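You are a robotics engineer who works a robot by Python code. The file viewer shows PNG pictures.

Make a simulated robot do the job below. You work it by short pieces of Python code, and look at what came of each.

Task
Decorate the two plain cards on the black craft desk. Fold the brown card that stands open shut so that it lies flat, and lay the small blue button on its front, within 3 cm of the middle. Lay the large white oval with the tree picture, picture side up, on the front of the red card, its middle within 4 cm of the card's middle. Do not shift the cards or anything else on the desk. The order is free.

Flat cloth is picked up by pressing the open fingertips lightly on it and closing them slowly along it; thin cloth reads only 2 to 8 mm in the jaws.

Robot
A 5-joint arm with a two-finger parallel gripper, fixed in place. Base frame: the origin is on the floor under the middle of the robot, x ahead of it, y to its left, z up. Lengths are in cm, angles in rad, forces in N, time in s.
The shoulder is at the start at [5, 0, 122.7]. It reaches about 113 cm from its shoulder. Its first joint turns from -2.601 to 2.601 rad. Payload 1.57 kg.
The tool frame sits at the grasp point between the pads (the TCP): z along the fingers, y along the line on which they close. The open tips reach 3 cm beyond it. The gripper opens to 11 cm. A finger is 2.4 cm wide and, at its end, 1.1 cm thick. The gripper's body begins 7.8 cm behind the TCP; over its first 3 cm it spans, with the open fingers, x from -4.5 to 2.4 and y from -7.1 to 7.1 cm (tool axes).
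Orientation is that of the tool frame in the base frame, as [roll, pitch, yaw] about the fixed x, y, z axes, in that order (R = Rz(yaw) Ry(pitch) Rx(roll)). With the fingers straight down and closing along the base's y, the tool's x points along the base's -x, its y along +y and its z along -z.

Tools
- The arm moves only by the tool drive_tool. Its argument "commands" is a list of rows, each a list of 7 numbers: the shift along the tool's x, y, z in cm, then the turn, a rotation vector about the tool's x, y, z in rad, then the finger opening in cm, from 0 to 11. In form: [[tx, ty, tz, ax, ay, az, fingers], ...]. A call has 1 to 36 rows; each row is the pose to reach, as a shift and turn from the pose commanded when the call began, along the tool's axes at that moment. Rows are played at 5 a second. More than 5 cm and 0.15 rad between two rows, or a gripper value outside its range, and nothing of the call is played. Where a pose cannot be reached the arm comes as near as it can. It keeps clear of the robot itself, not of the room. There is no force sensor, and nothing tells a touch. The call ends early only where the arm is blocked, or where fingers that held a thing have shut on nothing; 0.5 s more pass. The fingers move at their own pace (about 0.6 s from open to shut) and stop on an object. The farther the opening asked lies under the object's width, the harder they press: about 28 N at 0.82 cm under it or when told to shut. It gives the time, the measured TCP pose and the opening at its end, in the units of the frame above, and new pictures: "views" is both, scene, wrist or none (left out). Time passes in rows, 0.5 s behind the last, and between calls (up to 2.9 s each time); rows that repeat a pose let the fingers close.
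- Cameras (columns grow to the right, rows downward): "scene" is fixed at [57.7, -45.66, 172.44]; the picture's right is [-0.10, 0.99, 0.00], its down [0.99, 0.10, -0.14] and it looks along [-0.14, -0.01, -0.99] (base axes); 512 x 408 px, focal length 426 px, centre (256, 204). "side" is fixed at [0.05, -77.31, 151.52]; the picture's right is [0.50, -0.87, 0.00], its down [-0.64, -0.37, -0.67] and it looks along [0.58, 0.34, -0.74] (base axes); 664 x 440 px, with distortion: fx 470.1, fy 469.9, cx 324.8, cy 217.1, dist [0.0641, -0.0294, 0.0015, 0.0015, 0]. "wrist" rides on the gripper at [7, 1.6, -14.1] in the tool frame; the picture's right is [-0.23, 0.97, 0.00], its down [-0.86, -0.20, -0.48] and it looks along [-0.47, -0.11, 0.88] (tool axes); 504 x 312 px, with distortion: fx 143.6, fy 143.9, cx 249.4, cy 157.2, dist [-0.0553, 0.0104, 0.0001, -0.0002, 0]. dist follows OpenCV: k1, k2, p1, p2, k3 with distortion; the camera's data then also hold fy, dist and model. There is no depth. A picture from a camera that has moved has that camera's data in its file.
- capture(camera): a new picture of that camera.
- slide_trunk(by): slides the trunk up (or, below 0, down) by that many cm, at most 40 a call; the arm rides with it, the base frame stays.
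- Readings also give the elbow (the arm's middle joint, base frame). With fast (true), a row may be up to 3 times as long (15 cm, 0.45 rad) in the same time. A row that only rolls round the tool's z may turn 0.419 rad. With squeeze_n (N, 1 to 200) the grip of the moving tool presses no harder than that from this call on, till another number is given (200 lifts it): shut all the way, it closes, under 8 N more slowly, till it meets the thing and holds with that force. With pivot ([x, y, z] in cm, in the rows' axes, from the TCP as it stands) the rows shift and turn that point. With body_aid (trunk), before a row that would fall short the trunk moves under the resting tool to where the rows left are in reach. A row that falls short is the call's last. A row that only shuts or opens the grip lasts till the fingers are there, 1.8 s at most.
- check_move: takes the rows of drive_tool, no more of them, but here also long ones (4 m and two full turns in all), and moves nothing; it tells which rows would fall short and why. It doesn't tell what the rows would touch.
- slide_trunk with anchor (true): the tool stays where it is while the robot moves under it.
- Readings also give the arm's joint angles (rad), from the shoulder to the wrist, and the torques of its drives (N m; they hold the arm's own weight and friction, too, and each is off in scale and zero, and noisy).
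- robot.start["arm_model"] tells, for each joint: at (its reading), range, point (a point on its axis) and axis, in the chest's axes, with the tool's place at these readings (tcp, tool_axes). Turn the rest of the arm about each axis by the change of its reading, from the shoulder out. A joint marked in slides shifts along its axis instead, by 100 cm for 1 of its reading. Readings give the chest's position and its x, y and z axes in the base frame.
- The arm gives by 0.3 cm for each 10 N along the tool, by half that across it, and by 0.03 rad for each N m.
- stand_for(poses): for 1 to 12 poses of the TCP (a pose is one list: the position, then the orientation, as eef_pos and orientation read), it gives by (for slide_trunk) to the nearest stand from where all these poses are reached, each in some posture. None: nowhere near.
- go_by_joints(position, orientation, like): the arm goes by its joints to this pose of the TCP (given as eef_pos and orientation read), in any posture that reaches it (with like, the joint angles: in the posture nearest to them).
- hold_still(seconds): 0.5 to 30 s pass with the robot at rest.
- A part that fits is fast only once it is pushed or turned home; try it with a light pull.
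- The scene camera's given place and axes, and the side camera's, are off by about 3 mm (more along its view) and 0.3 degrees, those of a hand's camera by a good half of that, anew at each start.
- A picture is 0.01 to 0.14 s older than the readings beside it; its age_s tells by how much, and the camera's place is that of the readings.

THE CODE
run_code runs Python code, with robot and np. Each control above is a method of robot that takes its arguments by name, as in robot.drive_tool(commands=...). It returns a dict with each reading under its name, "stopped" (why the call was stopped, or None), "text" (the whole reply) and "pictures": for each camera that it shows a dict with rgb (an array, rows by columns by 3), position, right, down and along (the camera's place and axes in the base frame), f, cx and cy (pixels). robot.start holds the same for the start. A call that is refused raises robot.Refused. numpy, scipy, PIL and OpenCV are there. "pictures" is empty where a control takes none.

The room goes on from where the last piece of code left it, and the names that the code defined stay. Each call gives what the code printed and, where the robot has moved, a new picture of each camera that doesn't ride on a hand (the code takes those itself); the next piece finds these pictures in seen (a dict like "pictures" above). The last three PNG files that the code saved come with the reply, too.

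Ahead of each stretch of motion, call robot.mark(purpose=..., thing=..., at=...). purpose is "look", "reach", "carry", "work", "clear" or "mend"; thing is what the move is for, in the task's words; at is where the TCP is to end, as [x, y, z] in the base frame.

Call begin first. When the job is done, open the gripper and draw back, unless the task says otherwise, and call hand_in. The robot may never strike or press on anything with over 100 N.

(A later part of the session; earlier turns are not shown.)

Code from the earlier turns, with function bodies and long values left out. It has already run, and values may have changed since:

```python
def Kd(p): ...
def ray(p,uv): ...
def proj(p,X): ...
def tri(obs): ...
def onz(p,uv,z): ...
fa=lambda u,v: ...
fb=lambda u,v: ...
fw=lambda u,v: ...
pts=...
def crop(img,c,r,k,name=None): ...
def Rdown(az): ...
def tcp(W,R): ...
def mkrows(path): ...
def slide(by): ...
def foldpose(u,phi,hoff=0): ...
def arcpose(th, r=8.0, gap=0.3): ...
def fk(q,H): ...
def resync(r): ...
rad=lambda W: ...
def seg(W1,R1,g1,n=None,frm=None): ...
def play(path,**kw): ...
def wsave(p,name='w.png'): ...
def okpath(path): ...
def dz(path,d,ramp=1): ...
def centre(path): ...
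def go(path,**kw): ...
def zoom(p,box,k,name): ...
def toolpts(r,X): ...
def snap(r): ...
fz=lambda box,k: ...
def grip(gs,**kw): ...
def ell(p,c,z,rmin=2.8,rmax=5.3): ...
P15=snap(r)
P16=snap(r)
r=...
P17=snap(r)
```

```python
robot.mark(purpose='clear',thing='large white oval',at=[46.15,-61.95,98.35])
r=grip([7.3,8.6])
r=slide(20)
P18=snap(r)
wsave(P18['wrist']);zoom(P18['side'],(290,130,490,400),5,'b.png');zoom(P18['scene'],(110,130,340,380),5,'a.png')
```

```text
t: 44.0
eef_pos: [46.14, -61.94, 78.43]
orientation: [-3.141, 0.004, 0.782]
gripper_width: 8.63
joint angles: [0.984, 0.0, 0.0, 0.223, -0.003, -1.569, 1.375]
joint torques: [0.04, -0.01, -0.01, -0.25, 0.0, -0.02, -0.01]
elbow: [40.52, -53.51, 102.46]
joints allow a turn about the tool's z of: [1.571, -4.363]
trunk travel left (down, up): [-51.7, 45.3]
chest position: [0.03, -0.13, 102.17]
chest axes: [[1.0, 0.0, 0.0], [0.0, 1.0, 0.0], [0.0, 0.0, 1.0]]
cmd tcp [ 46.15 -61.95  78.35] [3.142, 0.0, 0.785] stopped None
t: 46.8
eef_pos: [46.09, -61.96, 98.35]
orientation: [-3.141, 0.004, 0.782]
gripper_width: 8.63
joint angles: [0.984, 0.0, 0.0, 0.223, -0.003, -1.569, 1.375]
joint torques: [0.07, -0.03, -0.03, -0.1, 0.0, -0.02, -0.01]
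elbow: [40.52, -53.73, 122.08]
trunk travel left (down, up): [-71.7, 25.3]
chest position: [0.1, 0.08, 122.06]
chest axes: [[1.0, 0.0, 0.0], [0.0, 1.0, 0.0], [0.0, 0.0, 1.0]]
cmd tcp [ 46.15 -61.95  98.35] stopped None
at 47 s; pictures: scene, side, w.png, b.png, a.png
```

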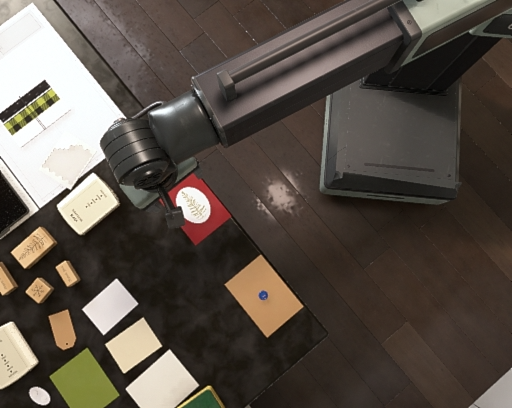

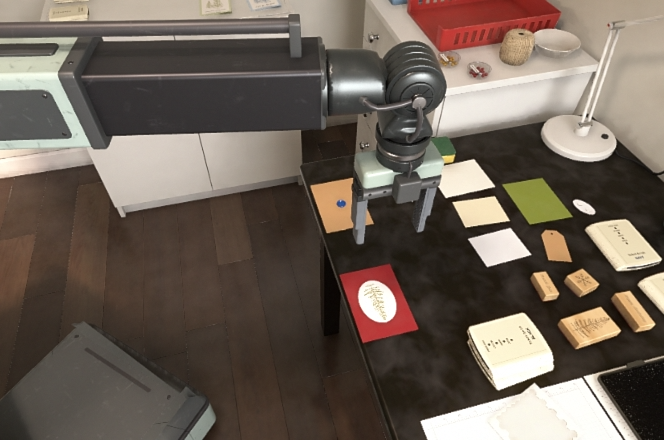

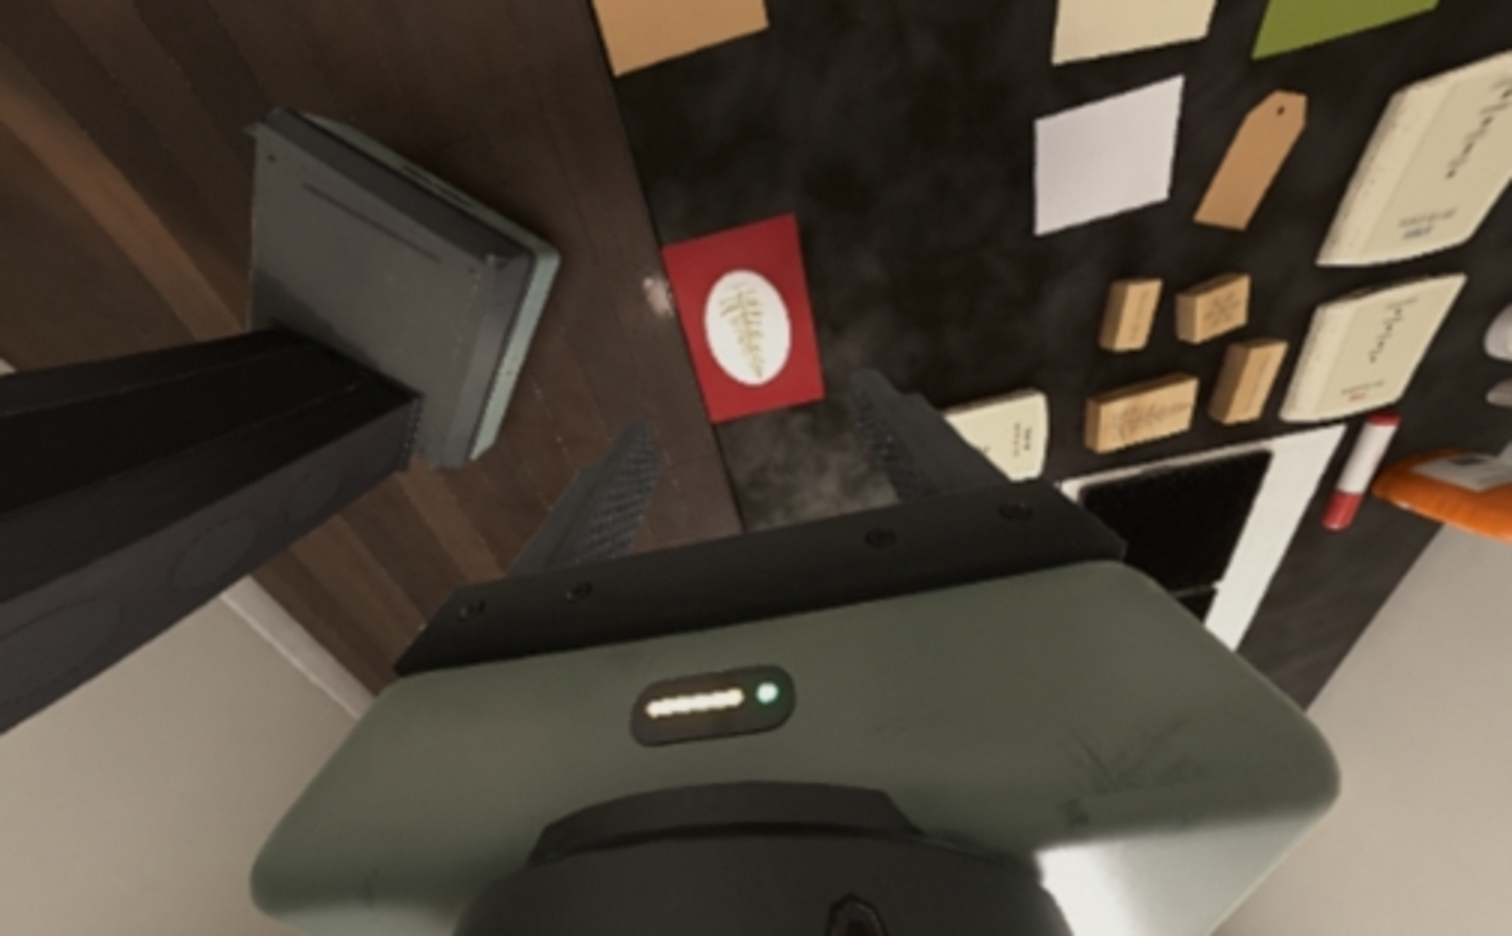

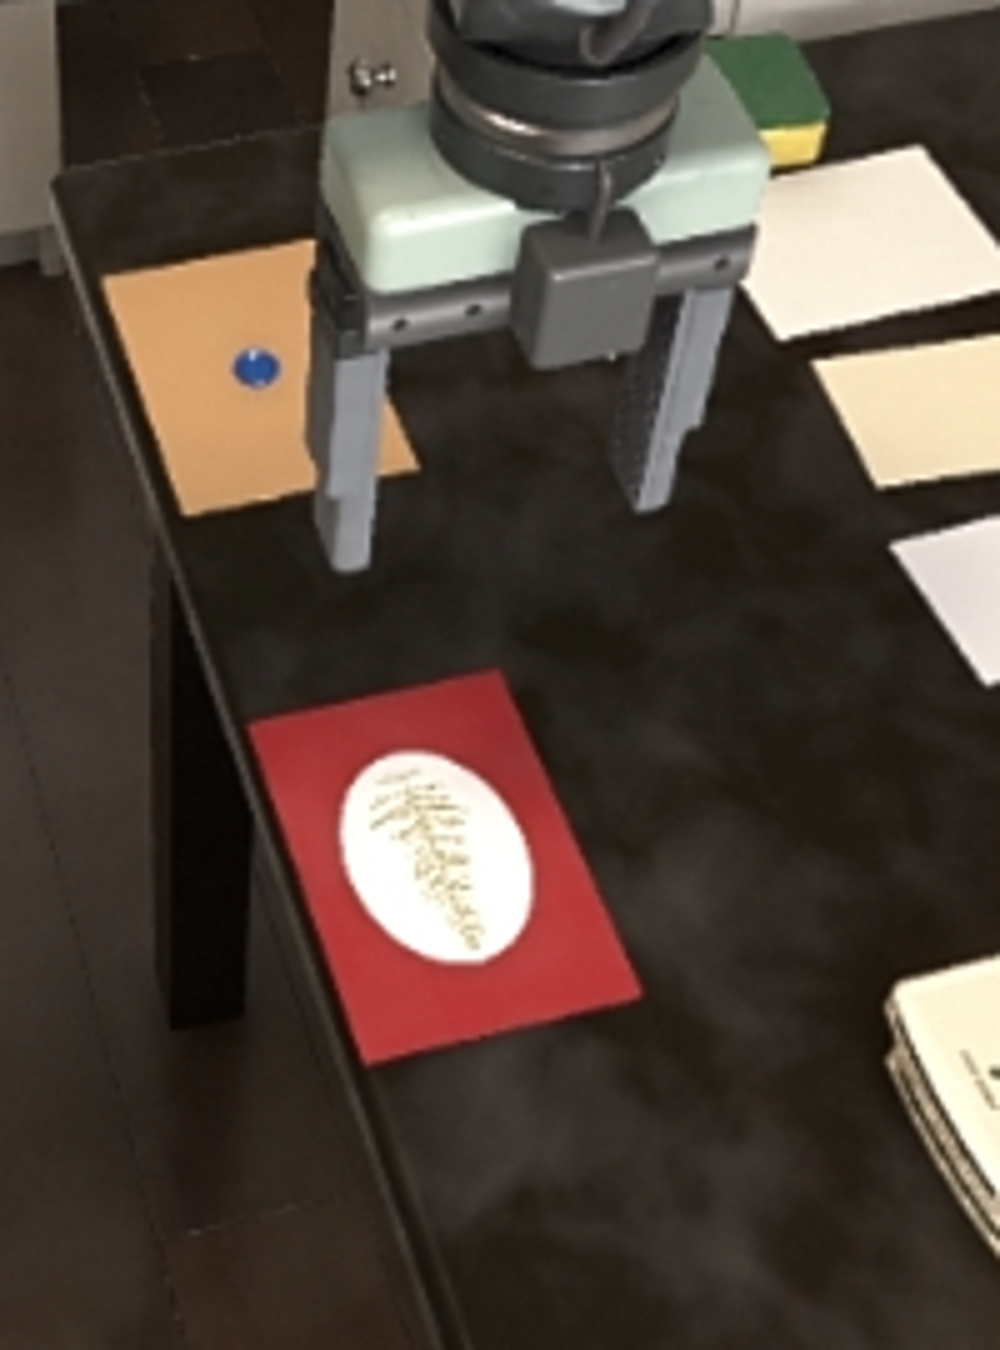

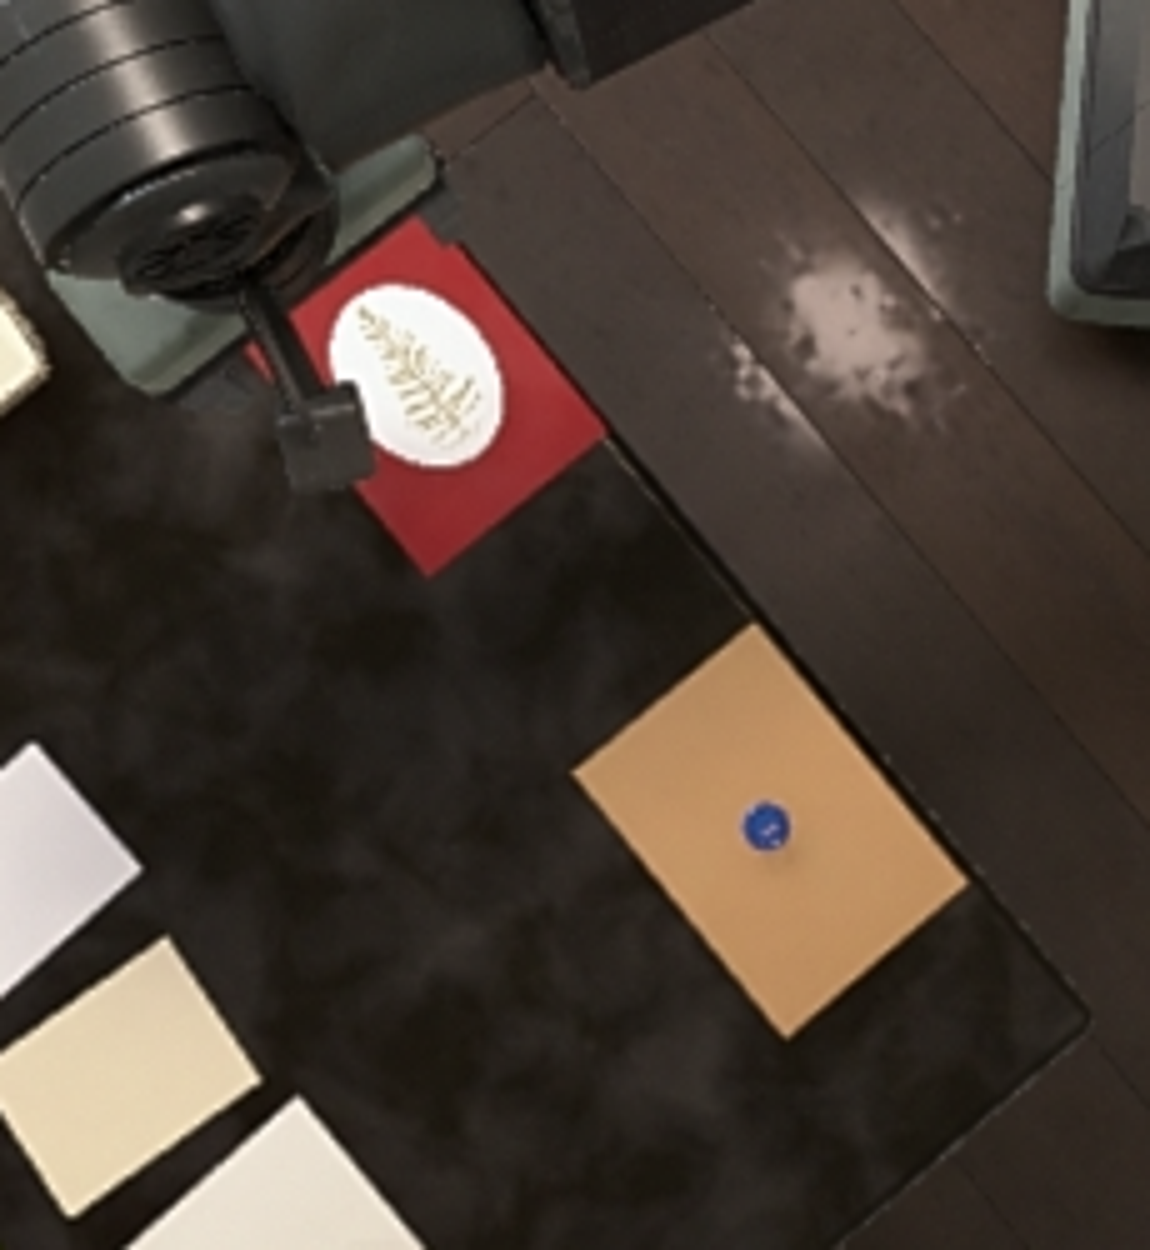

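```python
sc=P18['scene'];sd=P18['side']
bc=np.mean([onz(sc,fa(*q),75.1) for q in ((754,622),(969,883),(787,1041),(571,772))],0)
b0=np.mean([onz(sc,fa(*pts[k][0]),75.1) for k in ('br1','br2','brh2','brh1')],0)
print('button off',np.linalg.norm((onz(sc,fa(766,826),75.3)-bc)[:2]),'brown shift',np.linalg.norm(bc-b0))
rc=np.mean([onz(sd,fb(*q),75.1) for q in ((367,1066),(248,722),(499,668),(643,995))],0)
print('oval off',np.linalg.norm(ell(sd,rc,75.2)[:2]-rc[:2]))
```

```text
button off 0.19971599546815047 brown shift 0.1667837943975975
oval off 0.11801208164229718
at 47 s; pictures: none, as the robot has not moved
```

Request:
hand_in()

```text
Handed in.
```

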